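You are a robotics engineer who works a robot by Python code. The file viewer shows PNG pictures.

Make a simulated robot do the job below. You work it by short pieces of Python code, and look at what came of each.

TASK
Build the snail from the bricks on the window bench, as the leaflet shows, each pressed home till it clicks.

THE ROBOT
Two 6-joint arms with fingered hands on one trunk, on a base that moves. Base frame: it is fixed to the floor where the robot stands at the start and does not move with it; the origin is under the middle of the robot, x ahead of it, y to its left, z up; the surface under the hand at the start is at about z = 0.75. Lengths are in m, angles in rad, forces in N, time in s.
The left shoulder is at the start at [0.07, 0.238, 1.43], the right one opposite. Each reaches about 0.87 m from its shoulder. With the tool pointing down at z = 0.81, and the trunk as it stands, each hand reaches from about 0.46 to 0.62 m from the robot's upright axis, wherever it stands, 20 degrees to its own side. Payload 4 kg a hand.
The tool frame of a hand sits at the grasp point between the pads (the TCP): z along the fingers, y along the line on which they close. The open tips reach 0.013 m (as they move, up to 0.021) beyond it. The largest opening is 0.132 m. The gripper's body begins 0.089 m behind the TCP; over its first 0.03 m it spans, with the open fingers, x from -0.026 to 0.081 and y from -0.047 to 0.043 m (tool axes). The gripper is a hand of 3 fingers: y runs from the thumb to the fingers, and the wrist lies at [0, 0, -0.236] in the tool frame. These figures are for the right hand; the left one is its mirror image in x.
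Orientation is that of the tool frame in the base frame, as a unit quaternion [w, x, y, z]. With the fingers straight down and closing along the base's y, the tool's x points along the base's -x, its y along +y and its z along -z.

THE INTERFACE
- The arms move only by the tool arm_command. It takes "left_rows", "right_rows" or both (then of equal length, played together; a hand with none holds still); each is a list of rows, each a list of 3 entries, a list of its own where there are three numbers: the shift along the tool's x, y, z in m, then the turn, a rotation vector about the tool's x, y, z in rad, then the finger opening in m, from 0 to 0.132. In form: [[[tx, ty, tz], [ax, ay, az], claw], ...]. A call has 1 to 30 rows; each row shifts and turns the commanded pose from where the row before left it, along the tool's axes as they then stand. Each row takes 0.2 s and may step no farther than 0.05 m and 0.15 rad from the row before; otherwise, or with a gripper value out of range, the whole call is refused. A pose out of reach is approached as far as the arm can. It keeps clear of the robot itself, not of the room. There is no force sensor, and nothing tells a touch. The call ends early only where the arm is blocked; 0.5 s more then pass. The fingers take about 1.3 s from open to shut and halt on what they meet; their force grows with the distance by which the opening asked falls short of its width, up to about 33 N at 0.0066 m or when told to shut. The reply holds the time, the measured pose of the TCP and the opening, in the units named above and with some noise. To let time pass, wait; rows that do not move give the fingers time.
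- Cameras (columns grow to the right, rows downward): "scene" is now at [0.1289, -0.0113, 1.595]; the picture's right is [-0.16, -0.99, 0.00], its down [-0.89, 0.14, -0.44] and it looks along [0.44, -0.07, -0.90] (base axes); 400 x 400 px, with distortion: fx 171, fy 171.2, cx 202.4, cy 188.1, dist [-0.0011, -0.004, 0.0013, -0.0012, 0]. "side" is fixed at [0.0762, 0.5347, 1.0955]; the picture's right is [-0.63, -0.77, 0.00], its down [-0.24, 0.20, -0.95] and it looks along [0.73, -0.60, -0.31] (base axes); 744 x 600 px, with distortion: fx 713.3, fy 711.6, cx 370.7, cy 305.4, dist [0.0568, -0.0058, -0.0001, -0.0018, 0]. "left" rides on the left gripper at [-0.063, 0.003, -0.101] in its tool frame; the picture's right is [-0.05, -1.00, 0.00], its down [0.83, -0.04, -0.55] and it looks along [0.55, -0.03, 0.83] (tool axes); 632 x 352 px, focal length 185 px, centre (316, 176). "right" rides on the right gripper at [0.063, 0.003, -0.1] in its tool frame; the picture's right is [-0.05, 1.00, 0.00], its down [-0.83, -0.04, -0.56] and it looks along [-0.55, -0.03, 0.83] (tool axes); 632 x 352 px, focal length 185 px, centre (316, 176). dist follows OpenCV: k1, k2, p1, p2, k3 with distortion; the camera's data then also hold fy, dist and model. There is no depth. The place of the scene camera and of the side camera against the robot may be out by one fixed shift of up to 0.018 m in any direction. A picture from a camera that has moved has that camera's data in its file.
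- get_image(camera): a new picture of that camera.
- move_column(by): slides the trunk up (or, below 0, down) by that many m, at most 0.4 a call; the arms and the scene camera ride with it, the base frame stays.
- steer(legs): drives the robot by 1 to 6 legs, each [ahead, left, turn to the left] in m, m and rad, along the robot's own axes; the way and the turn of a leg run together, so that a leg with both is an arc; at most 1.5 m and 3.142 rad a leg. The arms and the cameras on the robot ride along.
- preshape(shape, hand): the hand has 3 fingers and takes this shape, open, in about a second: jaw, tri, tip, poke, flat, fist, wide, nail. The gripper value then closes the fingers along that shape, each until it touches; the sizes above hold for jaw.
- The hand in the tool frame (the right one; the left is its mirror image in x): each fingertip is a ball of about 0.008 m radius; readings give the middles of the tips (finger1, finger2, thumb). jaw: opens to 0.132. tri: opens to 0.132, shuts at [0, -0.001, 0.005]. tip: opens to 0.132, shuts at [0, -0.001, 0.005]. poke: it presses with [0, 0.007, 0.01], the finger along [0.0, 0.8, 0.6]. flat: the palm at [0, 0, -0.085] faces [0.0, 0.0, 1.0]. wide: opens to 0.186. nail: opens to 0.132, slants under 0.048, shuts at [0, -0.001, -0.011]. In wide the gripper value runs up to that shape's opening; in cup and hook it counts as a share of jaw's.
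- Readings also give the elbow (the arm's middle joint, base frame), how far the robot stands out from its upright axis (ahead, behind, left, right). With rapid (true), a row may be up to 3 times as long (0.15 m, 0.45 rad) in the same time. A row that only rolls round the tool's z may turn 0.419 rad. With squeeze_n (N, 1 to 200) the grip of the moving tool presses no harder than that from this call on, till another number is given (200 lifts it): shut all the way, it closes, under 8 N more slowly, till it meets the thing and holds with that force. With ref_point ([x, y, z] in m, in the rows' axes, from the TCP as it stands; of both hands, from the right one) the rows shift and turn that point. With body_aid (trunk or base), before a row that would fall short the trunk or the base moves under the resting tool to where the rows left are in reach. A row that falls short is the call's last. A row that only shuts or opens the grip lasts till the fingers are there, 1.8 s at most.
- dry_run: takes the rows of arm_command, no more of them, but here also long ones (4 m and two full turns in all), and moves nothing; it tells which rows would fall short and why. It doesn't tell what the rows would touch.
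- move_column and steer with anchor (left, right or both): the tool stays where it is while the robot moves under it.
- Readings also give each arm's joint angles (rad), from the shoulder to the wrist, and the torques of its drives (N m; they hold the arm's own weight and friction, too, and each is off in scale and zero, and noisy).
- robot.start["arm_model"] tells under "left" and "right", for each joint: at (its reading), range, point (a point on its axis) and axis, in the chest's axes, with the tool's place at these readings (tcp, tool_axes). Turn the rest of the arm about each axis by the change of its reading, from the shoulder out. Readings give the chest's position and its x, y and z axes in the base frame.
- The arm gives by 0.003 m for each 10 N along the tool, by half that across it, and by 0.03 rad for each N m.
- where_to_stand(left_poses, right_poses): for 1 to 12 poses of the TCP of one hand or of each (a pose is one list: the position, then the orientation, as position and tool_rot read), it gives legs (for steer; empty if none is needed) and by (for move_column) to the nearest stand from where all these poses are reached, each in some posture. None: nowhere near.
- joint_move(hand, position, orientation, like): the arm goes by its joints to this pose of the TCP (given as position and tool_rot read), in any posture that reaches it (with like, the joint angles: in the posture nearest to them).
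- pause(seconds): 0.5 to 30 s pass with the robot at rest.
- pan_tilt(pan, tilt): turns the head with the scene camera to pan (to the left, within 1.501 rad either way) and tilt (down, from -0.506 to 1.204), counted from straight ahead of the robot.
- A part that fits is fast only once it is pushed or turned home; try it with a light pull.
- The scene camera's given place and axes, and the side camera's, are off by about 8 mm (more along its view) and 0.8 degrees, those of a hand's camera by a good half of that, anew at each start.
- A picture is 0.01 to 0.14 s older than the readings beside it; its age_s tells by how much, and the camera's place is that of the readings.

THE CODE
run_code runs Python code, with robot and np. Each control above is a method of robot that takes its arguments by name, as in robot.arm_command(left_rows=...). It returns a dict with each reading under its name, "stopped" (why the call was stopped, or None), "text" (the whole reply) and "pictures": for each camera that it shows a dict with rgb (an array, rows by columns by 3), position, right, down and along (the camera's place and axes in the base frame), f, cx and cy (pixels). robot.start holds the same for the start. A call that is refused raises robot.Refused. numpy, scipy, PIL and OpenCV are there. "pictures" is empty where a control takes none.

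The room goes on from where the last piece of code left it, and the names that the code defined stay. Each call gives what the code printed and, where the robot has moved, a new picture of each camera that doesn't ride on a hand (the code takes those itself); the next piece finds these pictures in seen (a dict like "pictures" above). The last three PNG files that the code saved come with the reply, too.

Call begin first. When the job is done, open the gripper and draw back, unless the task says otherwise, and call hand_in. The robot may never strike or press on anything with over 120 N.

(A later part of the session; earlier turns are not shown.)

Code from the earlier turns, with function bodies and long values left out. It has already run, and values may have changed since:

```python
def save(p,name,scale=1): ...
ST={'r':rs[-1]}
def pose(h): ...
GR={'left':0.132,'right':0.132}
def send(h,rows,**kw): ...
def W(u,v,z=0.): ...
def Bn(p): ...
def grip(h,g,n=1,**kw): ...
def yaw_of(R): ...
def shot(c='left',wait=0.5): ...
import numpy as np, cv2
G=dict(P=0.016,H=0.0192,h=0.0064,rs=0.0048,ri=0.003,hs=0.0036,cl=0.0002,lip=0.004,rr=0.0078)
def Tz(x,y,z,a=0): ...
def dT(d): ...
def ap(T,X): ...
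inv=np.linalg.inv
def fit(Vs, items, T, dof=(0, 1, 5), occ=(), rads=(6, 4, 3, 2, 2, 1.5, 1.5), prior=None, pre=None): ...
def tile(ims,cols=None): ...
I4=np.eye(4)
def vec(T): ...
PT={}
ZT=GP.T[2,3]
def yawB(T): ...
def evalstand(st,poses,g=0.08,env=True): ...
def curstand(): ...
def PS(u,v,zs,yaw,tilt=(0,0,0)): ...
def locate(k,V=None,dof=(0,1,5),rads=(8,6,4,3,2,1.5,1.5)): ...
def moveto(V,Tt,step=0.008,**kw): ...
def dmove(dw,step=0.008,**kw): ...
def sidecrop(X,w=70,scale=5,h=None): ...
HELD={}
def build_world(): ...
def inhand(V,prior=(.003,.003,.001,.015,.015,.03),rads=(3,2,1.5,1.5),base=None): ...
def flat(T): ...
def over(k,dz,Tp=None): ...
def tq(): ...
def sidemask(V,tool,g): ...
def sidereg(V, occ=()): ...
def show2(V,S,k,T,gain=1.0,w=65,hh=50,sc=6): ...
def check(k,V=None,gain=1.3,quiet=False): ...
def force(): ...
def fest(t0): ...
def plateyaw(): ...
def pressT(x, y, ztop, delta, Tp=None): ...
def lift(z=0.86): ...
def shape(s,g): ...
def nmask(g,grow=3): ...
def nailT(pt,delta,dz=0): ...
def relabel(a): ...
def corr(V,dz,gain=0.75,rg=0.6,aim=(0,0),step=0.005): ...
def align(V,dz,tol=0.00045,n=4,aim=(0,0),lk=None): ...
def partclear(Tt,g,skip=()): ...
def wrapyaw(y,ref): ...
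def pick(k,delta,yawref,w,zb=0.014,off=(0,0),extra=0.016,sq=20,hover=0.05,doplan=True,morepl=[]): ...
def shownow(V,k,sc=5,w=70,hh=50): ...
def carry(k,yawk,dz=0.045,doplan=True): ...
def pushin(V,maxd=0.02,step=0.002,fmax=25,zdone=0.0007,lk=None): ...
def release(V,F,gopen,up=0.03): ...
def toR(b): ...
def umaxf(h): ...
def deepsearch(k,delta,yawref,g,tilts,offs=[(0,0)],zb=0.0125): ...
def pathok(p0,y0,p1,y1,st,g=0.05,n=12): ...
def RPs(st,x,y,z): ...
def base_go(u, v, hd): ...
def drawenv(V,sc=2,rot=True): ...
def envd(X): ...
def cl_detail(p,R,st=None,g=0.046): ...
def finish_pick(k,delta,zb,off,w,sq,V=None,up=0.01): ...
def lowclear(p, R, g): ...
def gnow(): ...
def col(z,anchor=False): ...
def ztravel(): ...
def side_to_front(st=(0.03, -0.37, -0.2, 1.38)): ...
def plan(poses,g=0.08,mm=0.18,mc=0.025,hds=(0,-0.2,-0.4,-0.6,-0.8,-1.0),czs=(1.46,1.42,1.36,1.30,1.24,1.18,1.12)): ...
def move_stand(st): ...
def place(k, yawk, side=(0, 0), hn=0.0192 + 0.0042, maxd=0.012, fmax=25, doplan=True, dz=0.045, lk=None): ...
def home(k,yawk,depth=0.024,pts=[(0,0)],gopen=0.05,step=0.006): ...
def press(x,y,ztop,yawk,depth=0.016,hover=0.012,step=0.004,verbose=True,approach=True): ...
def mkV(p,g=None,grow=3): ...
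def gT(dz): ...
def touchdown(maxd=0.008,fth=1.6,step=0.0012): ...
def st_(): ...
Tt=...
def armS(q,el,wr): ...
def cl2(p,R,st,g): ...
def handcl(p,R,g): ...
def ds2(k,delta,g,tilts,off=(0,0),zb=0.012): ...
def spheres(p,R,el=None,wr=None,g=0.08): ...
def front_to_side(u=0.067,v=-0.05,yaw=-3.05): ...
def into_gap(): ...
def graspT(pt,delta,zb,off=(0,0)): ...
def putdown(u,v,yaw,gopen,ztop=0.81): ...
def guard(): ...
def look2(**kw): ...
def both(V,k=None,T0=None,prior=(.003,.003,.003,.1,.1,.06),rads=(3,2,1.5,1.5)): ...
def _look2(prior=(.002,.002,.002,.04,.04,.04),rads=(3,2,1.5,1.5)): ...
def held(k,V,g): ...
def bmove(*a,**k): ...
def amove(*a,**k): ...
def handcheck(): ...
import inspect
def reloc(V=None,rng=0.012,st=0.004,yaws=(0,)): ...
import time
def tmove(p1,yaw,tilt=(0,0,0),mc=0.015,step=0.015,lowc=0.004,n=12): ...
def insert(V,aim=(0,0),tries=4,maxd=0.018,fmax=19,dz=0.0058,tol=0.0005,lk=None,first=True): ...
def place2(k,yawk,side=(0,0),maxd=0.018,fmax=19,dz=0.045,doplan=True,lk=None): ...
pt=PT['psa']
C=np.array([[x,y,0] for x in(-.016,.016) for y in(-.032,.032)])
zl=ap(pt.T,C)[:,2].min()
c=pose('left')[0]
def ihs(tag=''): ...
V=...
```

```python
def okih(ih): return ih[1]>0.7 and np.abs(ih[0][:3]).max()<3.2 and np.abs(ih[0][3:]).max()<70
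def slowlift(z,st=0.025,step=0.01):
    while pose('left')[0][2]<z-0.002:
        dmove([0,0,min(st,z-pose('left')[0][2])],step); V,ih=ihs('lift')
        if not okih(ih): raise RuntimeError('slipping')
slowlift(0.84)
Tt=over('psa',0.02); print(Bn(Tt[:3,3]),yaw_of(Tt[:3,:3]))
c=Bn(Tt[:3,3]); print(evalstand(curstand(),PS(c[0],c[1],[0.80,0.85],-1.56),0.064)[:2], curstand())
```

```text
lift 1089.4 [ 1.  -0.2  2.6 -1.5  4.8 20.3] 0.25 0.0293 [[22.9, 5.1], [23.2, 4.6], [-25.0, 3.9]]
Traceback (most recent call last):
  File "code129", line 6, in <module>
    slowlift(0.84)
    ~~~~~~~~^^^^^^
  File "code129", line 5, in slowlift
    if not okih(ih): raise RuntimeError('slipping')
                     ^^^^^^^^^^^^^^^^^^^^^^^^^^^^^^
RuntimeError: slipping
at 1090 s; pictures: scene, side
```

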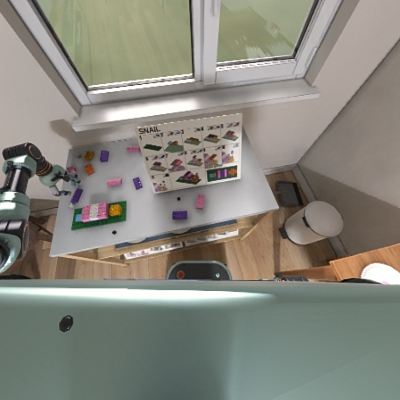

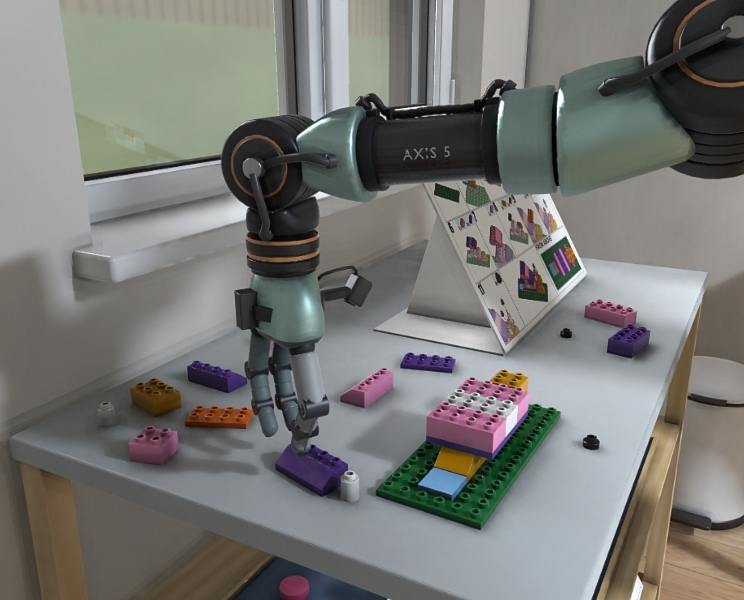

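```python
print(ST['r']['text'].split('chest position')[1][:40])
HELD.clear(); grip('left',0.078); dmove([0,0,0.02],0.01)
V=mkV(shot()); pt=PT['psa']; T0=flat(pt.T); T0[2,3]=PT['ksb'].T[2,3]; res=[]
for dx in (-0.016,-0.008,0,0.008,0.016):
  for dy in (-0.03,-0.02,-0.01,0):
    for rz in (-0.2,0,0.2):
        T,info=fit([V],[(pt,I4)],T0@dT([dx,dy,0,0,0,rz]),dof=[0,1,5],rads=(8,5,3,2)); res.append((info['inl'],T))
res.sort(key=lambda x:-x[0]); print([(b[0],(vec(inv(T0)@b[1])*1000).round(0)) for b in res[:3]])
pt.T=res[0][1]; locate('psa',V); locate('wra',V)
print(Bn(pt.T[:3,3]),yawB(pt.T),Bn(PT['wra'].T[:3,3]))
save(shownow(V,'psa',sc=4,w=110,hh=70),'a.png')
```

```text
: [0.1884, -0.4246, 1.3034]
chest axes: 
[(0.97, array([ 13., -17.,   0.,   0.,   0., 246.])), (0.97, array([ 13., -17.,   0.,   0.,   0., 246.])), (0.97, array([ 13., -17.,   0.,   0.,   0., 246.]))]
psa moved [0. 0. 0. 0. 0. 0.] 318 0.97 0.13
wra moved [ 0.4 -0.   0.   0.   0.  -0. ] 105 0.95 0.14
[0.5878 0.0066 0.7508] -1.8151922967419514 [0.5401 0.017  0.7508]
at 1093 s; pictures: scene, side, a.png
```

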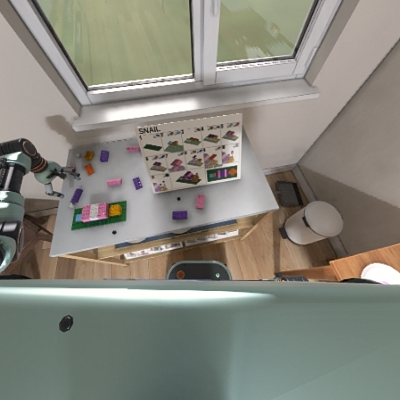

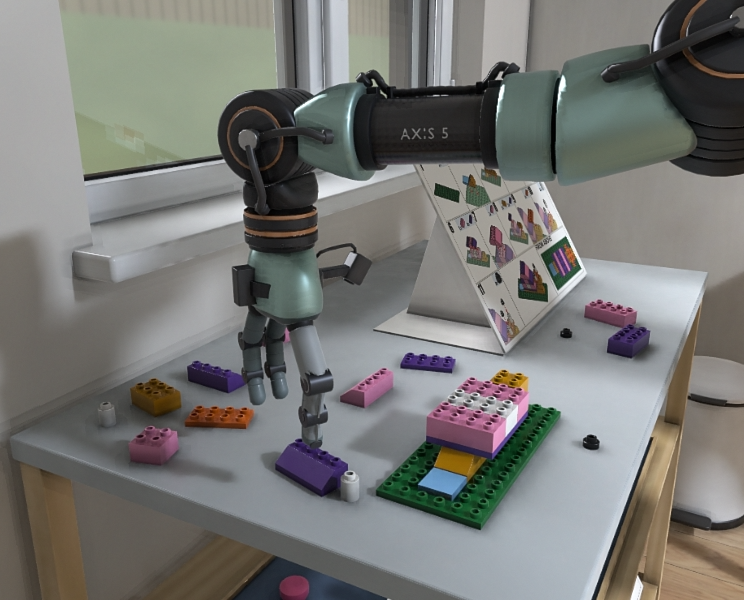

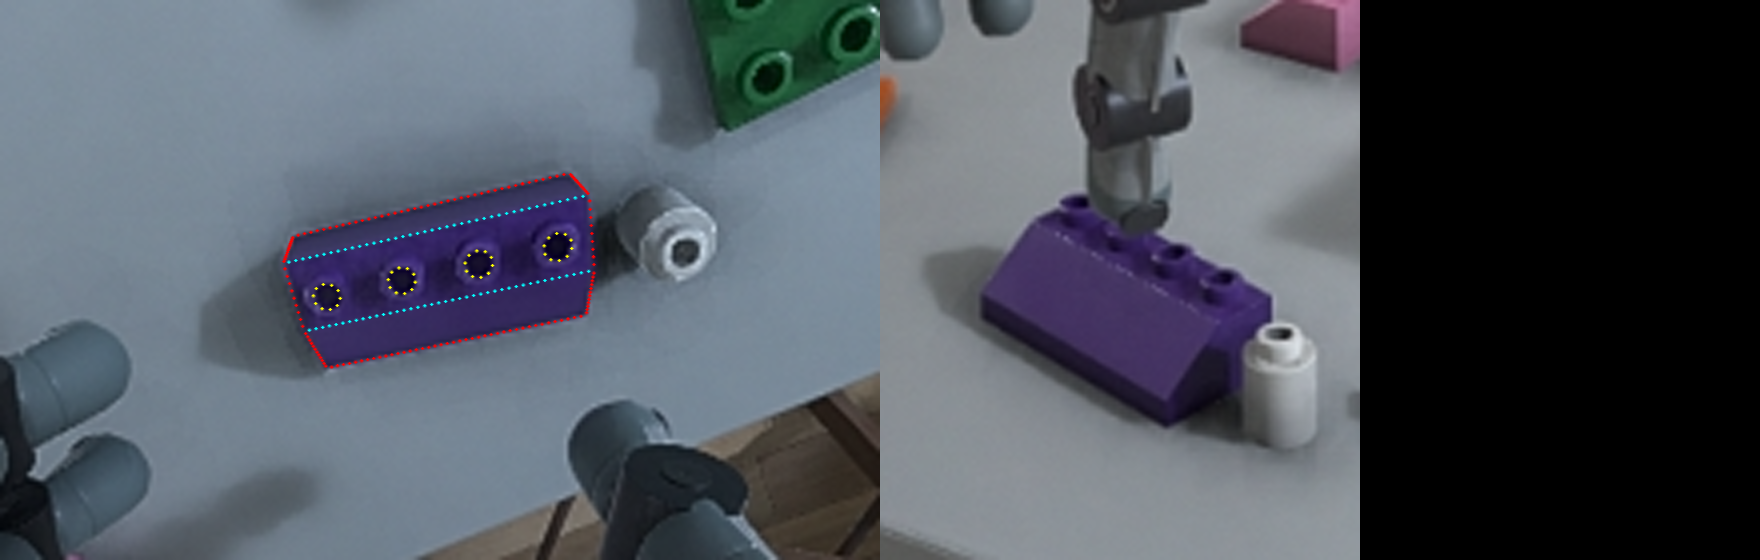

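```python
dmove([0,0,0.02],0.01); amove(W(0.60,-0.02,0.83),-1.15)
shape('nail',0.044); ims=[]
for g in (0.044,0.031):
    grip('left',g); print(ST['r']['left_grip_width'],ST['r']['left_fingertips']); ims.append(sidecrop(pose('left')[0]+[0,0,0.01],55,7,45))
save(tile(ims),'a.png')
```

```text
0.041 [[-0.0118, 0.0292, -0.0109], [0.0117, 0.0285, -0.0101], [0.0008, -0.0309, -0.0108]]
0.032 [[-0.012, 0.0248, -0.0109], [0.0113, 0.0227, -0.0114], [-0.0004, -0.0259, -0.012]]
at 1101 s; pictures: scene, side, a.png
```

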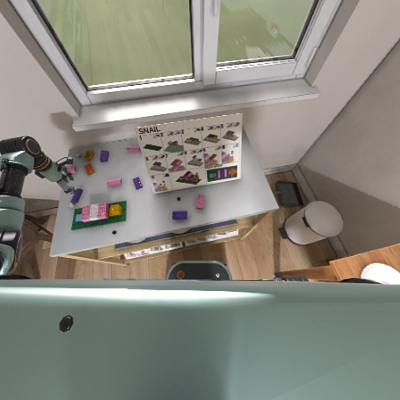

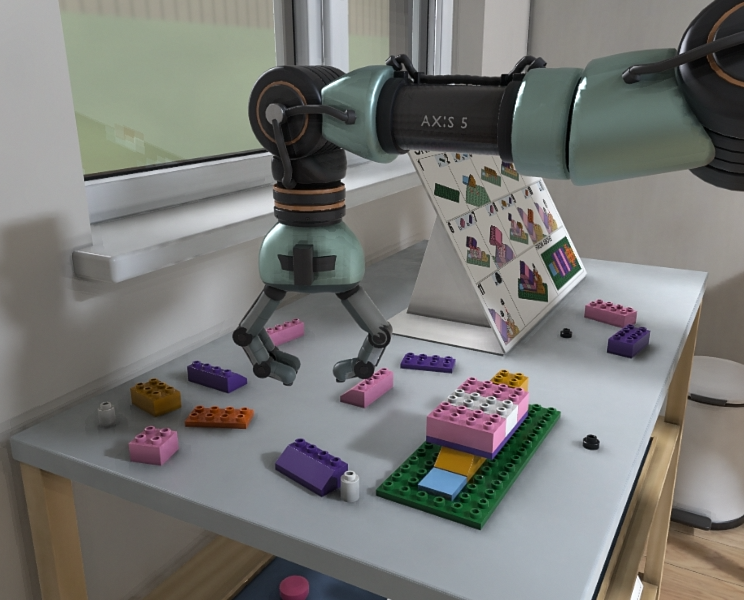

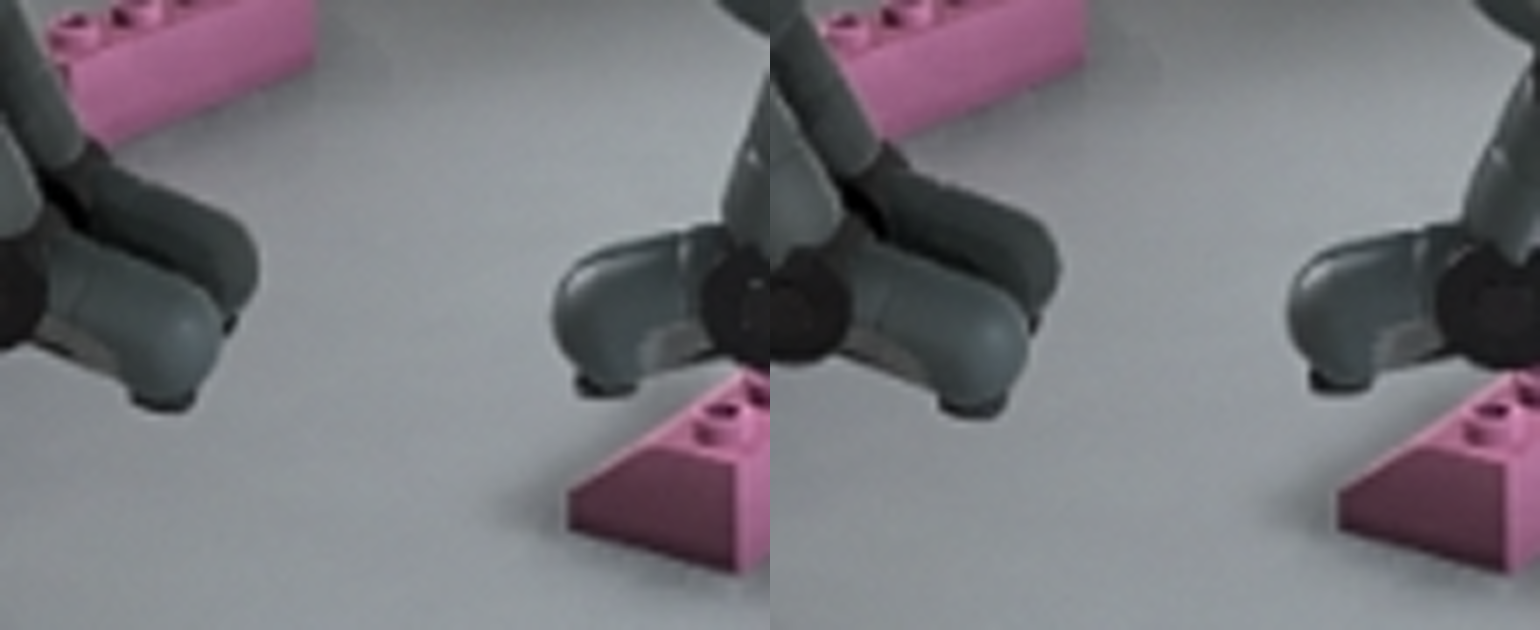

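```python
pt=PT['psa']; grip('left',0.044); dl=-np.pi/2; yw=wrapyaw(yawB(pt.T)+dl,-3.2); print(yw)
amove(np.r_[pt.T[:2,3],0.82],yw)
V=locate('psa'); moveto(V,nailT(pt,dl,0.016)); V=locate('psa',rads=(3,2,1.5,1.5)); moveto(V,nailT(pt,dl,0.002),step=0.005)
V=locate('psa',rads=(3,2,1.5,1.5)); print('err',(vec(inv(V.tool)@nailT(pt,dl,0))*1000).round(1))
moveto(V,nailT(pt,dl,-0.0005)); V=locate('psa',rads=(3,2,1.5,1.5)); print('err',(vec(inv(V.tool)@nailT(pt,dl,0))*1000).round(1))
gw=grip('left',0.0,squeeze_n=5); send('left',[[[0,0,0],[0,0,0],0.0]]*3)
V=mkV(shot(),0.03); V=locate('psa',V,rads=(3,2,1.5,1.5)); held('psa',V,0.03)
dmove([0,0,0.004],0.002); V,ih=ihs('up'); im=[shownow(V,'psa',sc=4,w=100,hh=60)]
if okih(ih):
    dmove(W(0.04,-0.015,0)-W(0,0,0),0.008); V,ih=ihs('side')
save(im[0],'a.png')
```

```text
-3.385988623536848
psa moved [-0.1  0.9  0.   0.   0.   1.1] 287 0.94 0.12
psa moved [-0.8 -0.4  0.   0.   0.   0.9] 284 0.93 0.2
psa moved [0.8 0.4 0.  0.  0.  1.5] 276 0.9 0.26
err [ 0.   0.2  2.4  0.3 -6.3 -0.6]
psa moved [ 0.5  0.7  0.   0.   0.  -1.3] 274 0.89 0.26
err [ 1.1  0.1 -0.4  2.2  4.3 -0.4]
psa moved [ 0.8 -0.7  0.   0.   0.  22.5] 226 0.37 0.59
up 1114.6 [-1.7 -1.   1.3 -7.  40.6 41.6] 0.47 0.026 [[20.3, -10.8], [20.2, -9.8], [-23.2, -12.4]]
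at 1115 s; pictures: scene, side, a.png
```

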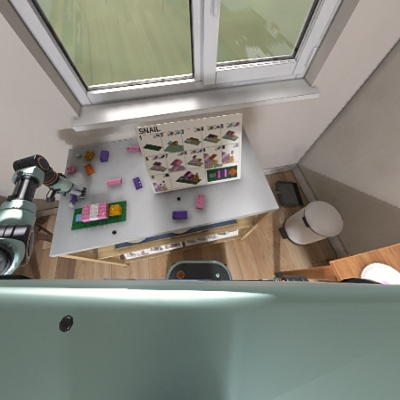

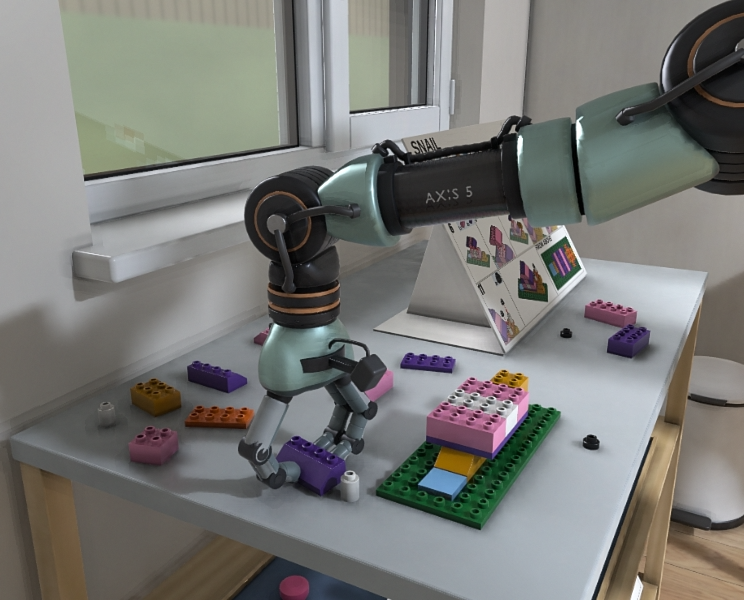

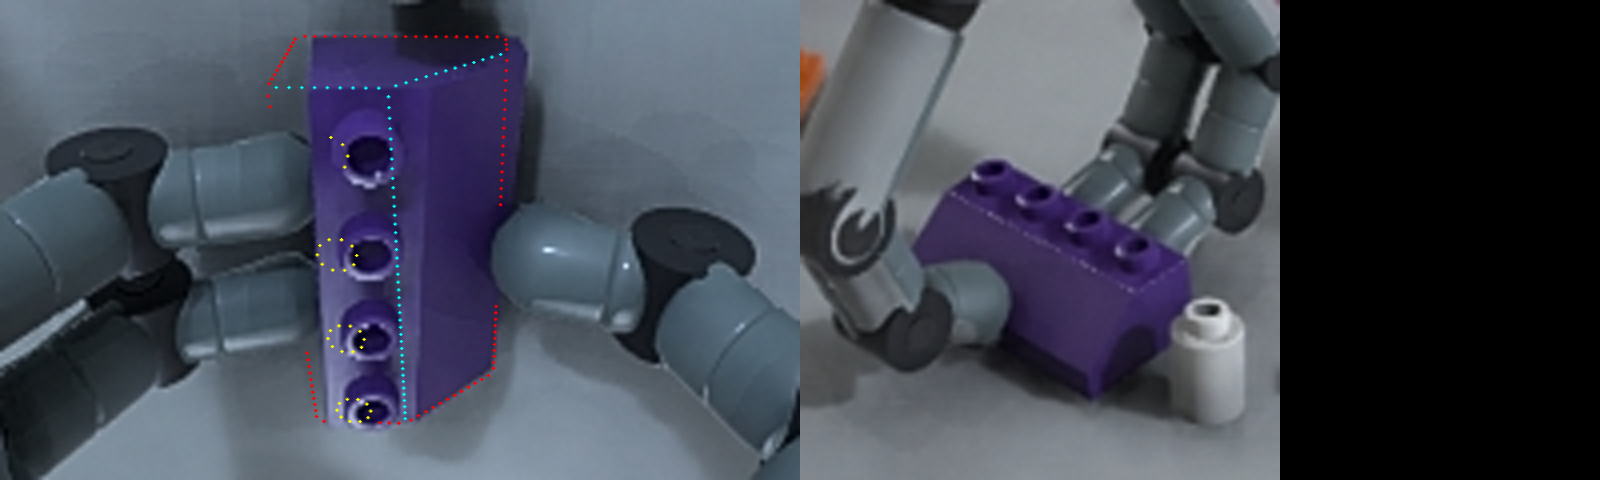

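```python
dmove(W(0.02,0,0)-W(0,0,0),0.006); dmove(W(0.012,-0.05,0)-W(0,0,0),0.008); print(ST['r']['left_grip_width'])
dmove([0,0,-0.003],0.002)
send('left',[[[0,0,0],[0,0,0],0.030]]*2); send('left',[[[0,0,0],[0,0,0],0.034]]*2); grip('left',0.046); HELD.clear(); dmove([0,0,0.035],0.008)
def refind(k,T0,V=None,xs=(-0.008,0,0.008),ys=(-0.008,0,0.008),rs=(0,)):
    V=V or mkV(shot()); pt=PT[k]; res=[]; T0=flat(T0); T0[2,3]=ZT
    for dx in xs:
      for dy in ys:
        for rz in rs:
            T,info=fit([V],[(pt,I4)],T0@dT([dx,dy,0,0,0,rz]),dof=[0,1] if pt.kind=='round' else [0,1,5],rads=(8,5,3,2)); res.append((info['inl'],T))
    res.sort(key=lambda x:-x[0]); print([(b[0],(vec(inv(T0)@b[1])*1000).round(0)) for b in res[:2]]); pt.T=res[0][1]; return locate(k,V)
T0=pt.T.copy(); T0[:2,3]=pose('left')[0][:2]; V=refind('psa',T0); locate('wra',V)
print(Bn(pt.T[:3,3]),yawB(pt.T)); save(shownow(V,'psa',sc=4,w=110,hh=70),'a.png')
```

```text
0.026
[(0.95, array([ -1.,  -0.,   0.,   0.,   0., -57.])), (0.95, array([ -1.,  -0.,   0.,   0.,   0., -57.]))]
psa moved [-0. -0.  0.  0.  0.  0.] 285 0.95 0.19
wra moved [-0.1  0.3  0.   0.   0.  -0. ] 51 0.9 0.29
[ 0.6215 -0.0421  0.7508] -1.8064960027609422
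at 1123 s; pictures: scene, side, a.png
```

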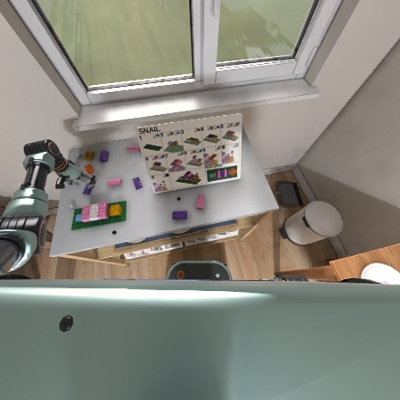

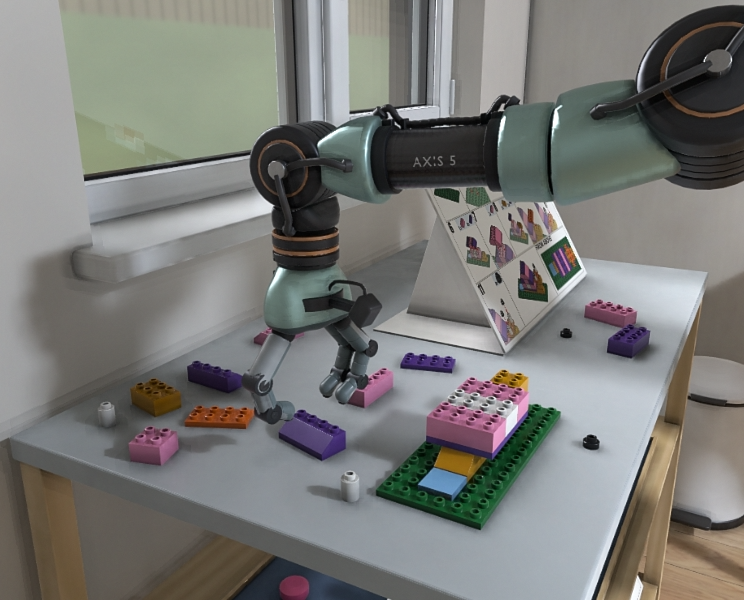

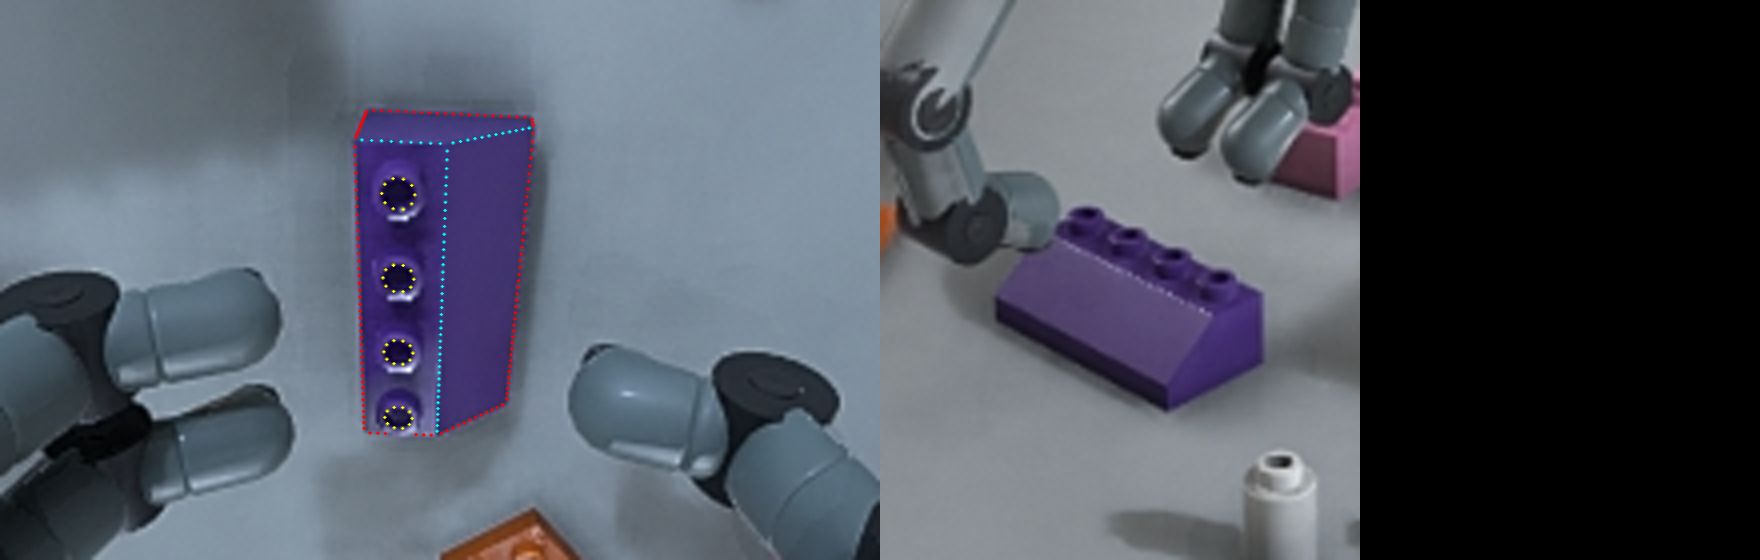

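```python
def goto_grasp(k,delta,zb,off,V=None,tol=0.0007):
    pt=PT[k]; Tg=lambda:graspT(pt,delta,zb,off)
    V=locate(k,V,rads=(6,4,3,2,1.5,1.5)); moveto(V,Tz(0,0,0.013)@Tg(),step=0.006)
    V=locate(k,rads=(3,2,1.5,1.5)); moveto(V,Tg(),step=0.004)
    for i in range(4):
        V=locate(k,rads=(3,2,1.5,1.5)); e=vec(inv(V.tool)@Tg()); print('  grasp err',(e*1000).round(1))
        if abs(e[0])<tol and abs(e[1])<0.0012 and abs(e[2])<0.0009: break
        if i<3: moveto(V,V.tool@dT(e*0.7))
    return V
dmove([0,0,0.03],0.015); shape('jaw',0.078)
amove(np.r_[pt.T[:2,3],0.81],yawB(pt.T))
V=goto_grasp('psa',0,0.0088,(0.0025,0))
grip('left',0.066,squeeze_n=200)
for g in (0.062,0.059):
    grip('left',g); send('left',[[[0,0,0],[0,0,0],g]]*3); print(g,ST['r']['left_grip_width'],ST['r']['left_fingertips'])
V=mkV(shot(),0.062); V=locate('psa',V,rads=(3,2,1.5,1.5)); held('psa',V,0.062)
dmove([0,0,0.004],0.002); V,ih=ihs('up')
print('fingers in part',(ap(inv(HELD['T']),np.array(ST['r']['left_fingertips']))*1000).round(1))
save(shownow(V,'psa',sc=4,w=90,hh=60),'a.png')
```

```text
psa moved [0.3 0.2 0.  0.  0.  1.3] 318 0.98 0.13
psa moved [-0.7 -0.4  0.   0.   0.  -1.4] 318 0.94 0.21
psa moved [-0.2  0.7  0.   0.   0.  -0.2] 318 0.91 0.24
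  grasp err [-0.4 -0.8 -0.3  0.9 -2.1 -0.1]
0.062 0.0627 [[-0.0121, 0.0391, 0.0053], [0.0121, 0.0397, 0.0053], [-0.0004, -0.0403, 0.0039]]
0.059 0.0599 [[-0.0122, 0.0379, 0.0051], [0.0116, 0.0379, 0.0051], [-0.0006, -0.0385, 0.0037]]
psa moved [ 0.  -0.2  0.   0.   0.  -0.2] 256 0.94 0.24
up 1139.6 [ 0.2  0.3  0.9 -2.3 18.7 -1.9] 0.95 0.0599 [[37.9, 5.1], [37.9, 5.1], [-38.6, 4.1]]
fingers in part [[ 13.4  38.4   7.9]
 [-10.4  38.4   7.5]
 [  1.5 -38.1   8.5]]
at 1140 s; pictures: scene, side, a.png
```

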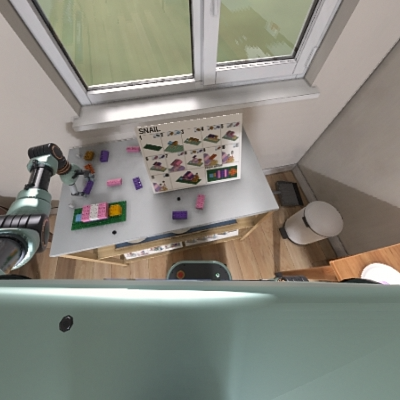

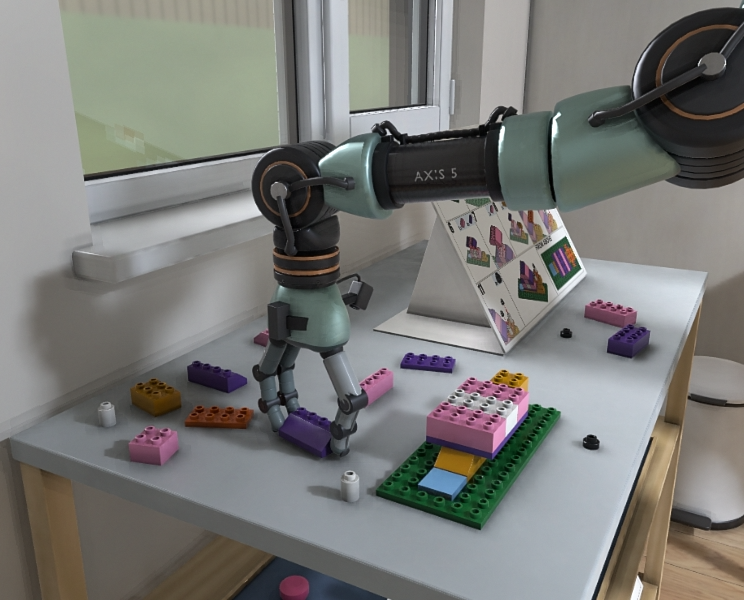

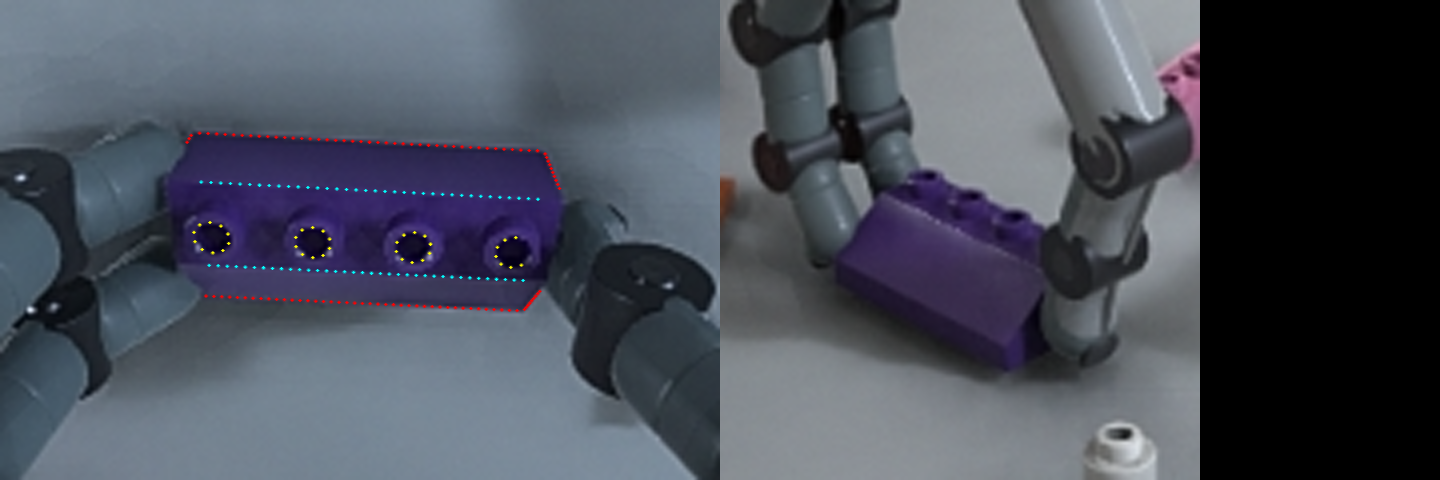

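```python
for i in range(3):
    dmove([0,0,0.025],0.01); V,ih=ihs('up')
    if not okih(ih): break
    dmove([0,0,-0.025],0.01); V,ih=ihs('dn')
    if not okih(ih): break
    send('left',[[[0,0,0],[0,0,0],GR['left']]]*10)
save(shownow(V,'psa',sc=4,w=90,hh=60),'a.png')
```

```text
up 1141.2 [   3.7    0.7   -2.8  -55.8 -200.   -49.1] 0.88 0.0595 [[38.5, 5.4], [36.3, 4.1], [-38.6, 4.1]]
at 1141 s; pictures: scene, side, a.png
```

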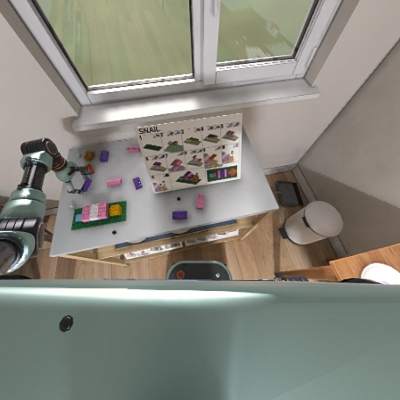

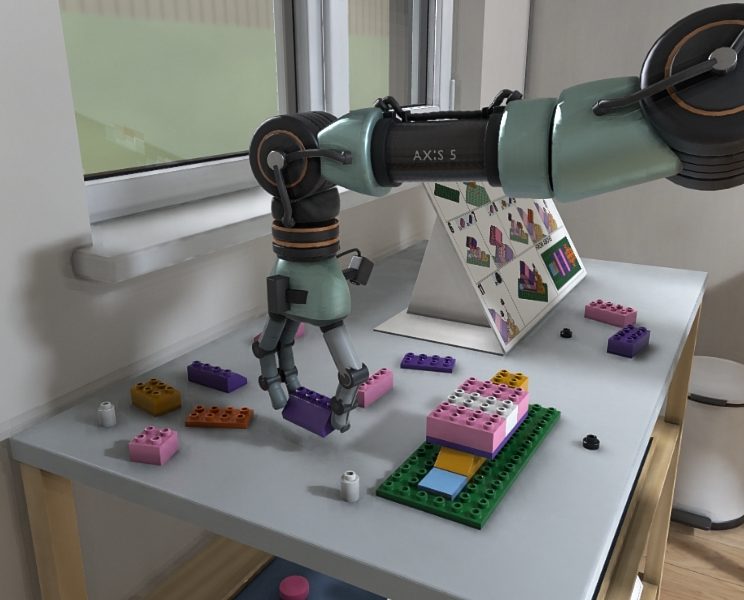

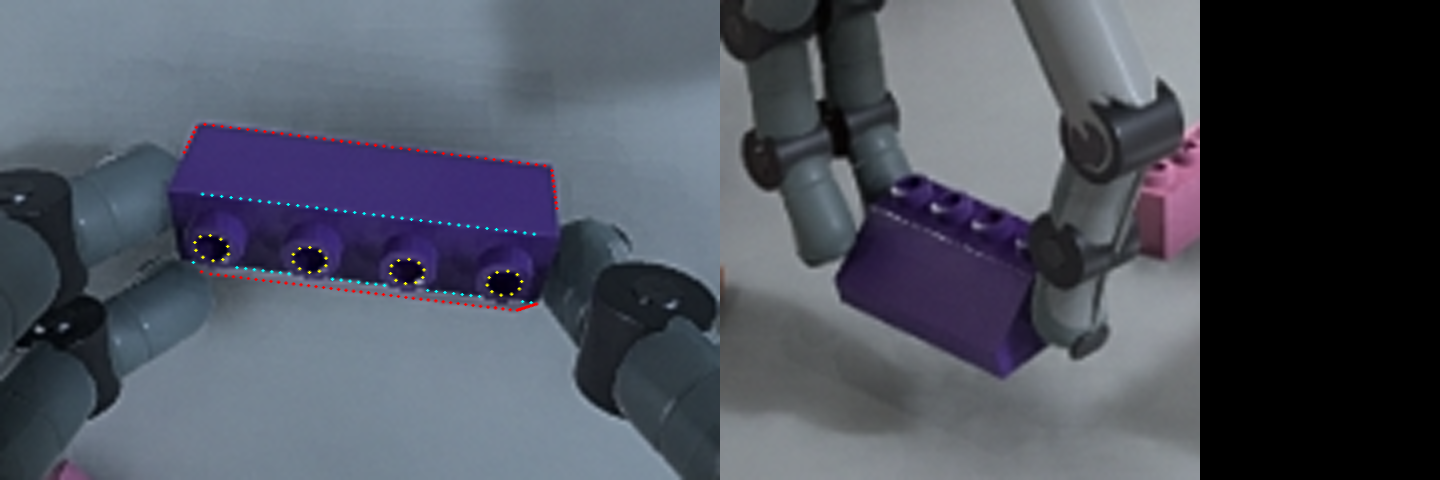

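```python
C=np.array([[x,y,0] for x in(-.016,.016) for y in(-.032,.032)])
def setback(k,gopen=0.078):
    pt=PT[k]; C=np.array([[x,y,0] for x in(-pt.a,pt.a) for y in(-pt.b,pt.b)]); zl=ap(pt.T,C)[:,2].min()
    dmove([0,0,-(zl-ZT-0.002)],0.01); V,ih=ihs('low'); dmove([0,0,-0.003],0.003); grip('left',gopen); HELD.clear(); dmove([0,0,0.015],0.008)
    return refind(k,pt.T,xs=(0,),ys=(0,))
def fixgrip(k,g1,g2,gm):
    grip('left',g1,squeeze_n=200); grip('left',g2); send('left',[[[0,0,0],[0,0,0],g2]]*2)
    V=mkV(shot(),gm); V=locate(k,V,rads=(3,2,1.5,1.5)); held(k,V,gm); return V
V=setback('psa'); V=goto_grasp('psa',0,0.0088,(0.0025,0),V); V=fixgrip('psa',0.066,0.059,0.062)
for i in range(10):
    dmove([0,0,0.004],0.004); V,ih=ihs('h %.0f'%((pt.T[2,3]-ZT)*1000+4))
    if not okih(ih): break
print(Bn(pt.T[:3,3])-[0,0,ZT])
save(shownow(V,'psa',sc=4,w=90,hh=60),'a.png')
```

```text
low 1142.6 [   4.     0.5   -5.2  -57.6 -258.8  -50.8] 0.8 0.0591 [[38.5, 5.4], [36.4, 5.0], [-38.6, 4.1]]
[(0.93, array([ -2.,   1.,   0.,   0.,   0., -40.]))]
psa moved [-0.   0.   0.   0.   0.  -0.4] 318 0.94 0.17
psa moved [ 0.  0.  0.  0.  0. -0.] 318 0.94 0.17
psa moved [-1.3 -0.7  0.   0.   0.  -0.9] 318 0.95 0.21
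psa moved [ 0.9 -0.1  0.   0.   0.   0.8] 318 0.95 0.21
  grasp err [-1.  -0.9  0.1 -4.6  1.6 -6.9]
psa moved [ 0.   0.3  0.   0.   0.  -1.1] 318 0.92 0.24
  grasp err [ 0.4  0.  -0.2 -1.8 -4.1  0.9]
psa moved [-0.1 -0.5  0.   0.   0.  -2.3] 255 0.95 0.24
h 4 1154.8 [ 0.2  0.4  0.6  6.9 17.2 -0.7] 0.98 0.0598 [[37.7, 6.4], [38.1, 5.0], [-38.8, 4.6]]
h 8 1156.0 [ 0.3  0.4  0.7  0.7  9.3 -1.7] 0.96 0.0595 [[38.2, 5.2], [38.1, 5.0], [-38.7, 3.5]]
h 12 1157.2 [ 0.4  0.5  0.9  5.   4.8 -0.9] 0.96 0.0595 [[38.2, 5.2], [38.1, 5.0], [-38.7, 3.5]]
h 15 1158.4 [ 0.3  0.3  0.9  9.6  9.4 -0.7] 0.98 0.0595 [[38.2, 5.2], [38.1, 5.0], [-39.5, 5.0]]
h 21 1159.6 [ 0.5  0.5  0.8  5.3 -2.3  0.2] 0.96 0.0599 [[38.2, 5.2], [38.1, 5.0], [-39.8, 4.2]]
h 24 1160.7 [ 0.4  0.5  0.8  6.5  3.3 -1.1] 0.99 0.0598 [[38.2, 5.2], [38.1, 5.0], [-39.8, 4.2]]
h 28 1161.7 [ 0.4  0.4  0.7  6.7  3.1 -1.5] 0.98 0.0598 [[38.2, 5.2], [38.1, 5.0], [-39.8, 4.2]]
h 32 1162.8 [ 0.4  0.4  0.7  6.5  3.1 -1.4] 0.98 0.0598 [[38.2, 5.2], [38.1, 5.0], [-39.8, 4.2]]
h 36 1164.0 [ 0.4  0.4  0.7  6.1  2.8 -1.3] 0.98 0.0598 [[38.2, 5.2], [38.1, 5.0], [-39.8, 4.2]]
h 40 1165.0 [ 0.4  0.4  0.7  6.3  2.8 -1.6] 0.99 0.0598 [[38.2, 5.2], [38.1, 5.0], [-39.8, 4.2]]
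[ 0.6186 -0.0433  0.039 ]
at 1165 s; pictures: scene, side, a.png
```

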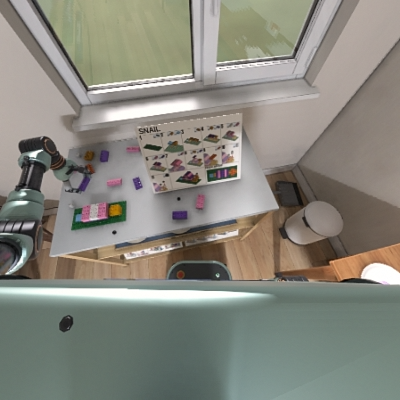

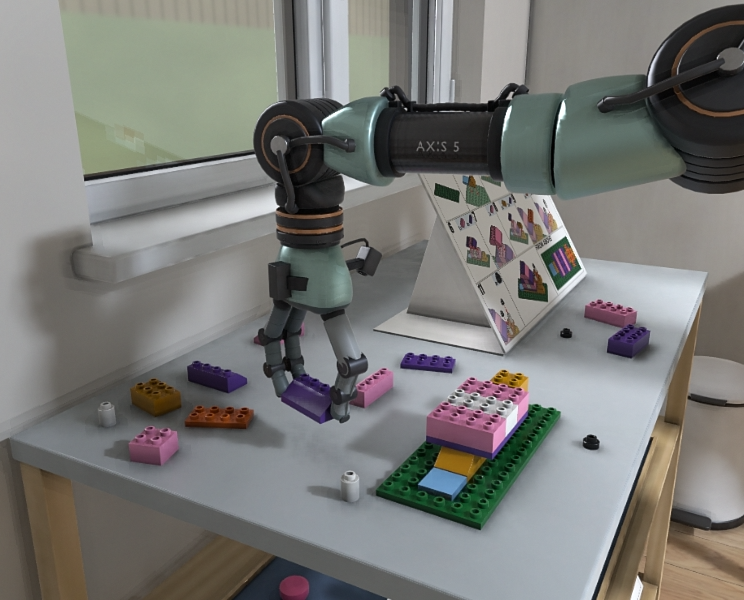

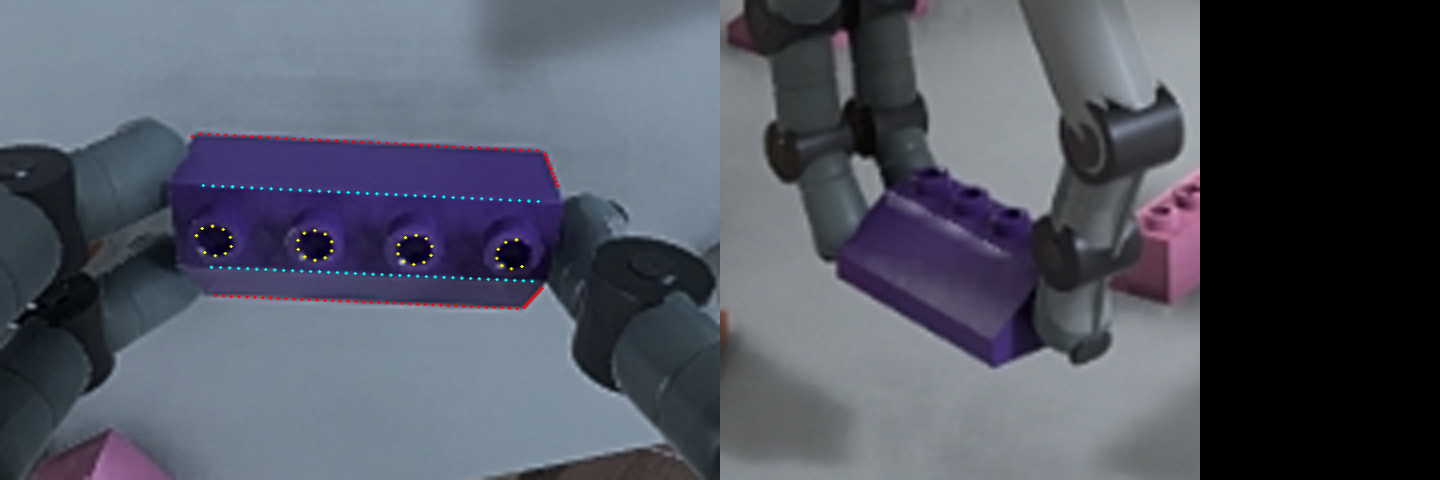

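```python
V,ih=ihs('nomove')
send('left',[[[0,0,0],[0,0,0],GR['left']]]*2); V,ih=ihs('still')
dmove([0,0,0.004],0.004); V,ih=ihs('4mm')
if okih(ih): dmove([0,0,-0.02],0.004); V,ih=ihs('-20mm')
if okih(ih): dmove([0,0,0.025],0.01); V,ih=ihs('+25mm')
print(Bn(pt.T[:3,3])-[0,0,ZT])
```

```text
nomove 1165.5 [ 0.4  0.4  0.7  6.1  2.9 -1.5] 0.98 0.0598 [[38.2, 5.2], [38.1, 5.0], [-39.8, 4.2]]
still 1166.5 [ 0.3  0.4  0.7  6.3  3.1 -1.6] 0.99 0.0598 [[38.2, 5.2], [38.1, 5.0], [-39.8, 4.2]]
4mm 1167.5 [ 0.3  0.4  0.6  6.5  3.2 -1.8] 0.98 0.0598 [[38.2, 5.2], [38.1, 5.0], [-39.8, 4.2]]
-20mm 1169.5 [ 0.4  0.4  0.7  6.2  3.3 -1.1] 0.98 0.0598 [[38.2, 5.2], [38.1, 5.0], [-39.8, 4.2]]
+25mm 1171.0 [ 0.3  0.4  0.6  7.   3.  -2.2] 0.97 0.0598 [[38.2, 5.2], [38.1, 5.0], [-39.8, 4.2]]
[ 0.6201 -0.0441  0.0482]
at 1171 s; pictures: scene, side
```

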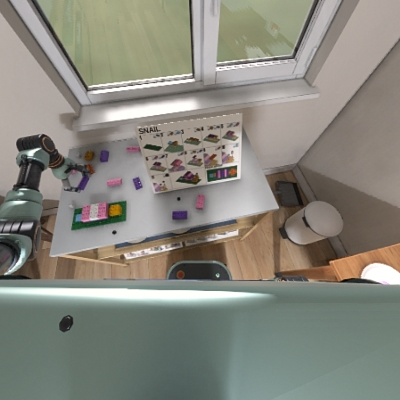

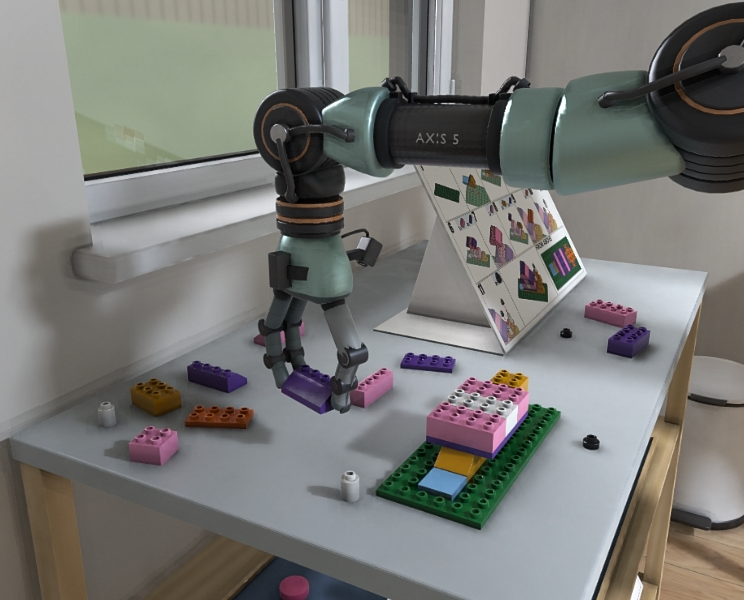

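```python
slowlift(0.845,st=0.02,step=0.005)
Tt=over('psa',0.028); c=Bn(Tt[:3,3]); print(c,yaw_of(Tt[:3,:3]))
print(evalstand(curstand(),PS(c[0],c[1],[0.80,0.85],-1.56),0.064)[:2], curstand())
amove(W(0.56,-0.06,0.845),-1.65,step=0.01); V,ih=ihs('mid'); assert okih(ih)
amove(np.r_[Tt[:2,3],0.845],yaw_of(Tt[:3,:3]),step=0.01); V,ih=ihs('over'); assert okih(ih)
V=look2(rads=(6,4,3,2,1.5)); corr(V,0.014,gain=1,rg=1); V=look2()
V=insert(V,maxd=0.008,fmax=6)
save(shownow(V,'psa',sc=4,w=100,hh=70),'a.png'); print(V.err*1000,V.F)
```

```text
lift 1172.5 [ 0.3  0.4  0.7  6.2  2.9 -1.6] 0.98 0.0598 [[38.2, 5.2], [38.1, 5.0], [-39.8, 4.2]]
lift 1173.9 [ 0.3  0.4  0.6  5.   3.1 -0.7] 0.98 0.0598 [[38.2, 5.2], [38.1, 5.0], [-39.8, 4.2]]
[ 0.4751 -0.0781  0.8429] -1.5597822298880222
(np.float64(0.5268645736623339), np.float64(0.22313926374323256)) [ 0.0286 -0.4639 -0.189   1.3034]
mid 1176.4 [0.3 0.4 0.7 3.6 6.8 1.4] 0.96 0.0598 [[38.2, 5.2], [38.1, 5.0], [-39.8, 4.2]]
over 1179.2 [ 0.6  0.9  1.8  2.  25.4 -5.5] 0.97 0.0599 [[38.6, 6.2], [38.1, 5.0], [-39.8, 4.2]]
  psa [-0.3 -1.  30.6 -3.4 31.6  5.5] 0.85 0.89
  psa [-0.9  0.2 13.4 -2.1 -5.8  2.9] 0.88 0.9
  psa [ 0.6 -0.5  6.2 -3.9 -3.8  5. ] 0.88 0.9
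  psa [ 0.   0.2  6.2  6.9  2.2 -5.1] 0.88 0.91
  psa [-0.3 -0.1  3.9  3.7 13.   0.7] 0.84 0.9
    d 2 F 0.2
  psa [-0.3 -0.   3.7  3.4 18.4  1.1] 0.87 0.89
    d 4 F 2.8
  psa [-0.3 -0.   3.6  1.3 21.7  1.3] 0.85 0.9
      plate [ 0.9 -0.3  0.6  0.4] inhand [ -0.7  -0.1   2.9 -14.4  42.5   7. ] 0.0598
    d 6 F 3.3
  psa [-0.4 -0.   3.6  1.4 22.3  2.3] 0.86 0.9
      plate [-0.4  0.7  0.6  0.7] inhand [ -0.6  -0.1   3.7 -13.8  43.8   8.6] 0.0598
    d 8 F 3.5
[-0.3739 -0.0131  3.588   1.4364 22.2546  2.3475] 3.53093409185459
at 1188 s; pictures: scene, side, a.png
```

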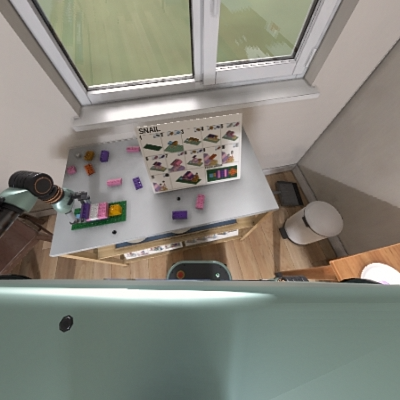

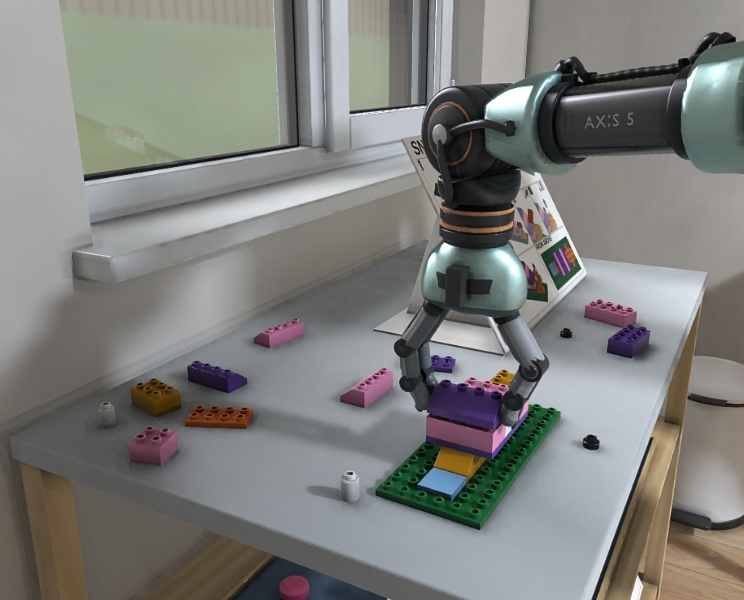

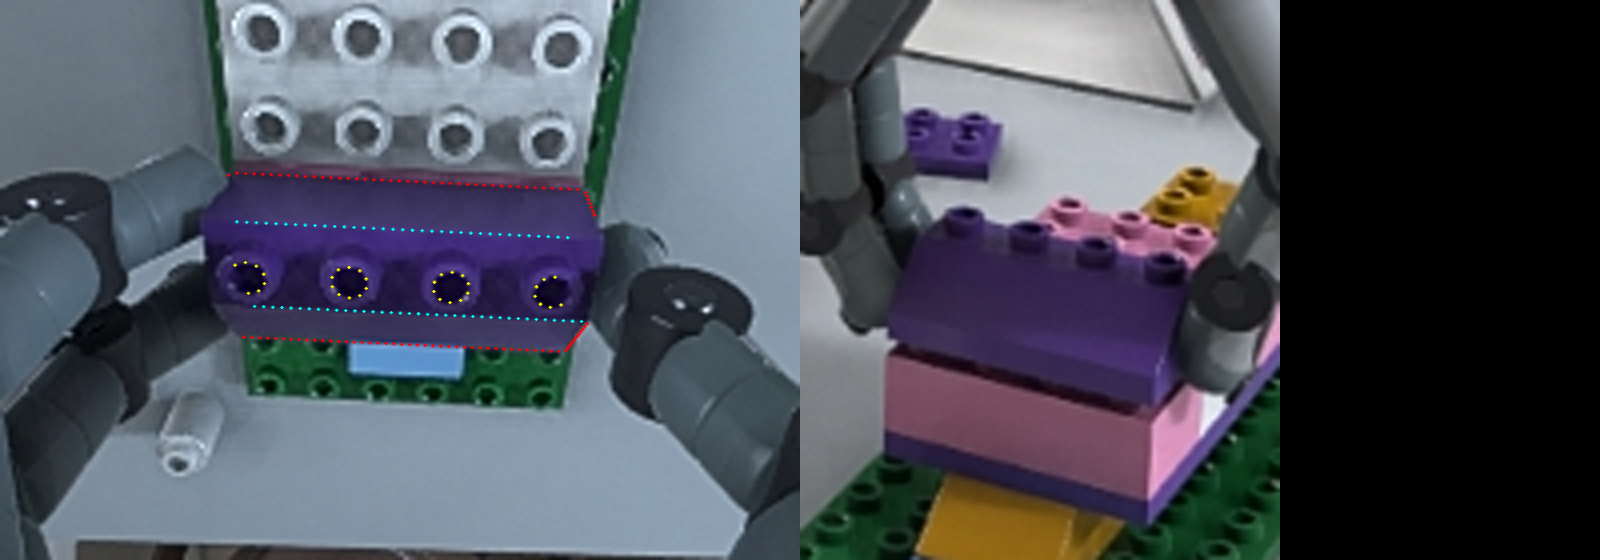

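```python
release(V,V.F,0.078); V=check('psa'); assert V.err[2]<0.0041 and np.hypot(*V.err[:2])<0.0008
V=home('psa',-2,depth=0.026,pts=[(0.0,0.0)]); print(V.err*1000); save(V.img,'a.png'); save(V.side,'b.png')
```

```text
psa plate [ 0.6 -0.7  0.7 -0.4] 0.9
  psa [-2.  -0.3  0.8 -0.8 32.  -1.3] 0.57 0.9
Traceback (most recent call last):
  File "code139", line 1, in <module>
    release(V,V.F,0.078); V=check('psa'); assert V.err[2]<0.0041 and np.hypot(*V.err[:2])<0.0008
                                                 ^^^^^^^^^^^^^^^^^^^^^^^^^^^^^^^^^^^^^^^^^^^^^^^
AssertionError
at 1192 s; pictures: scene, side
```

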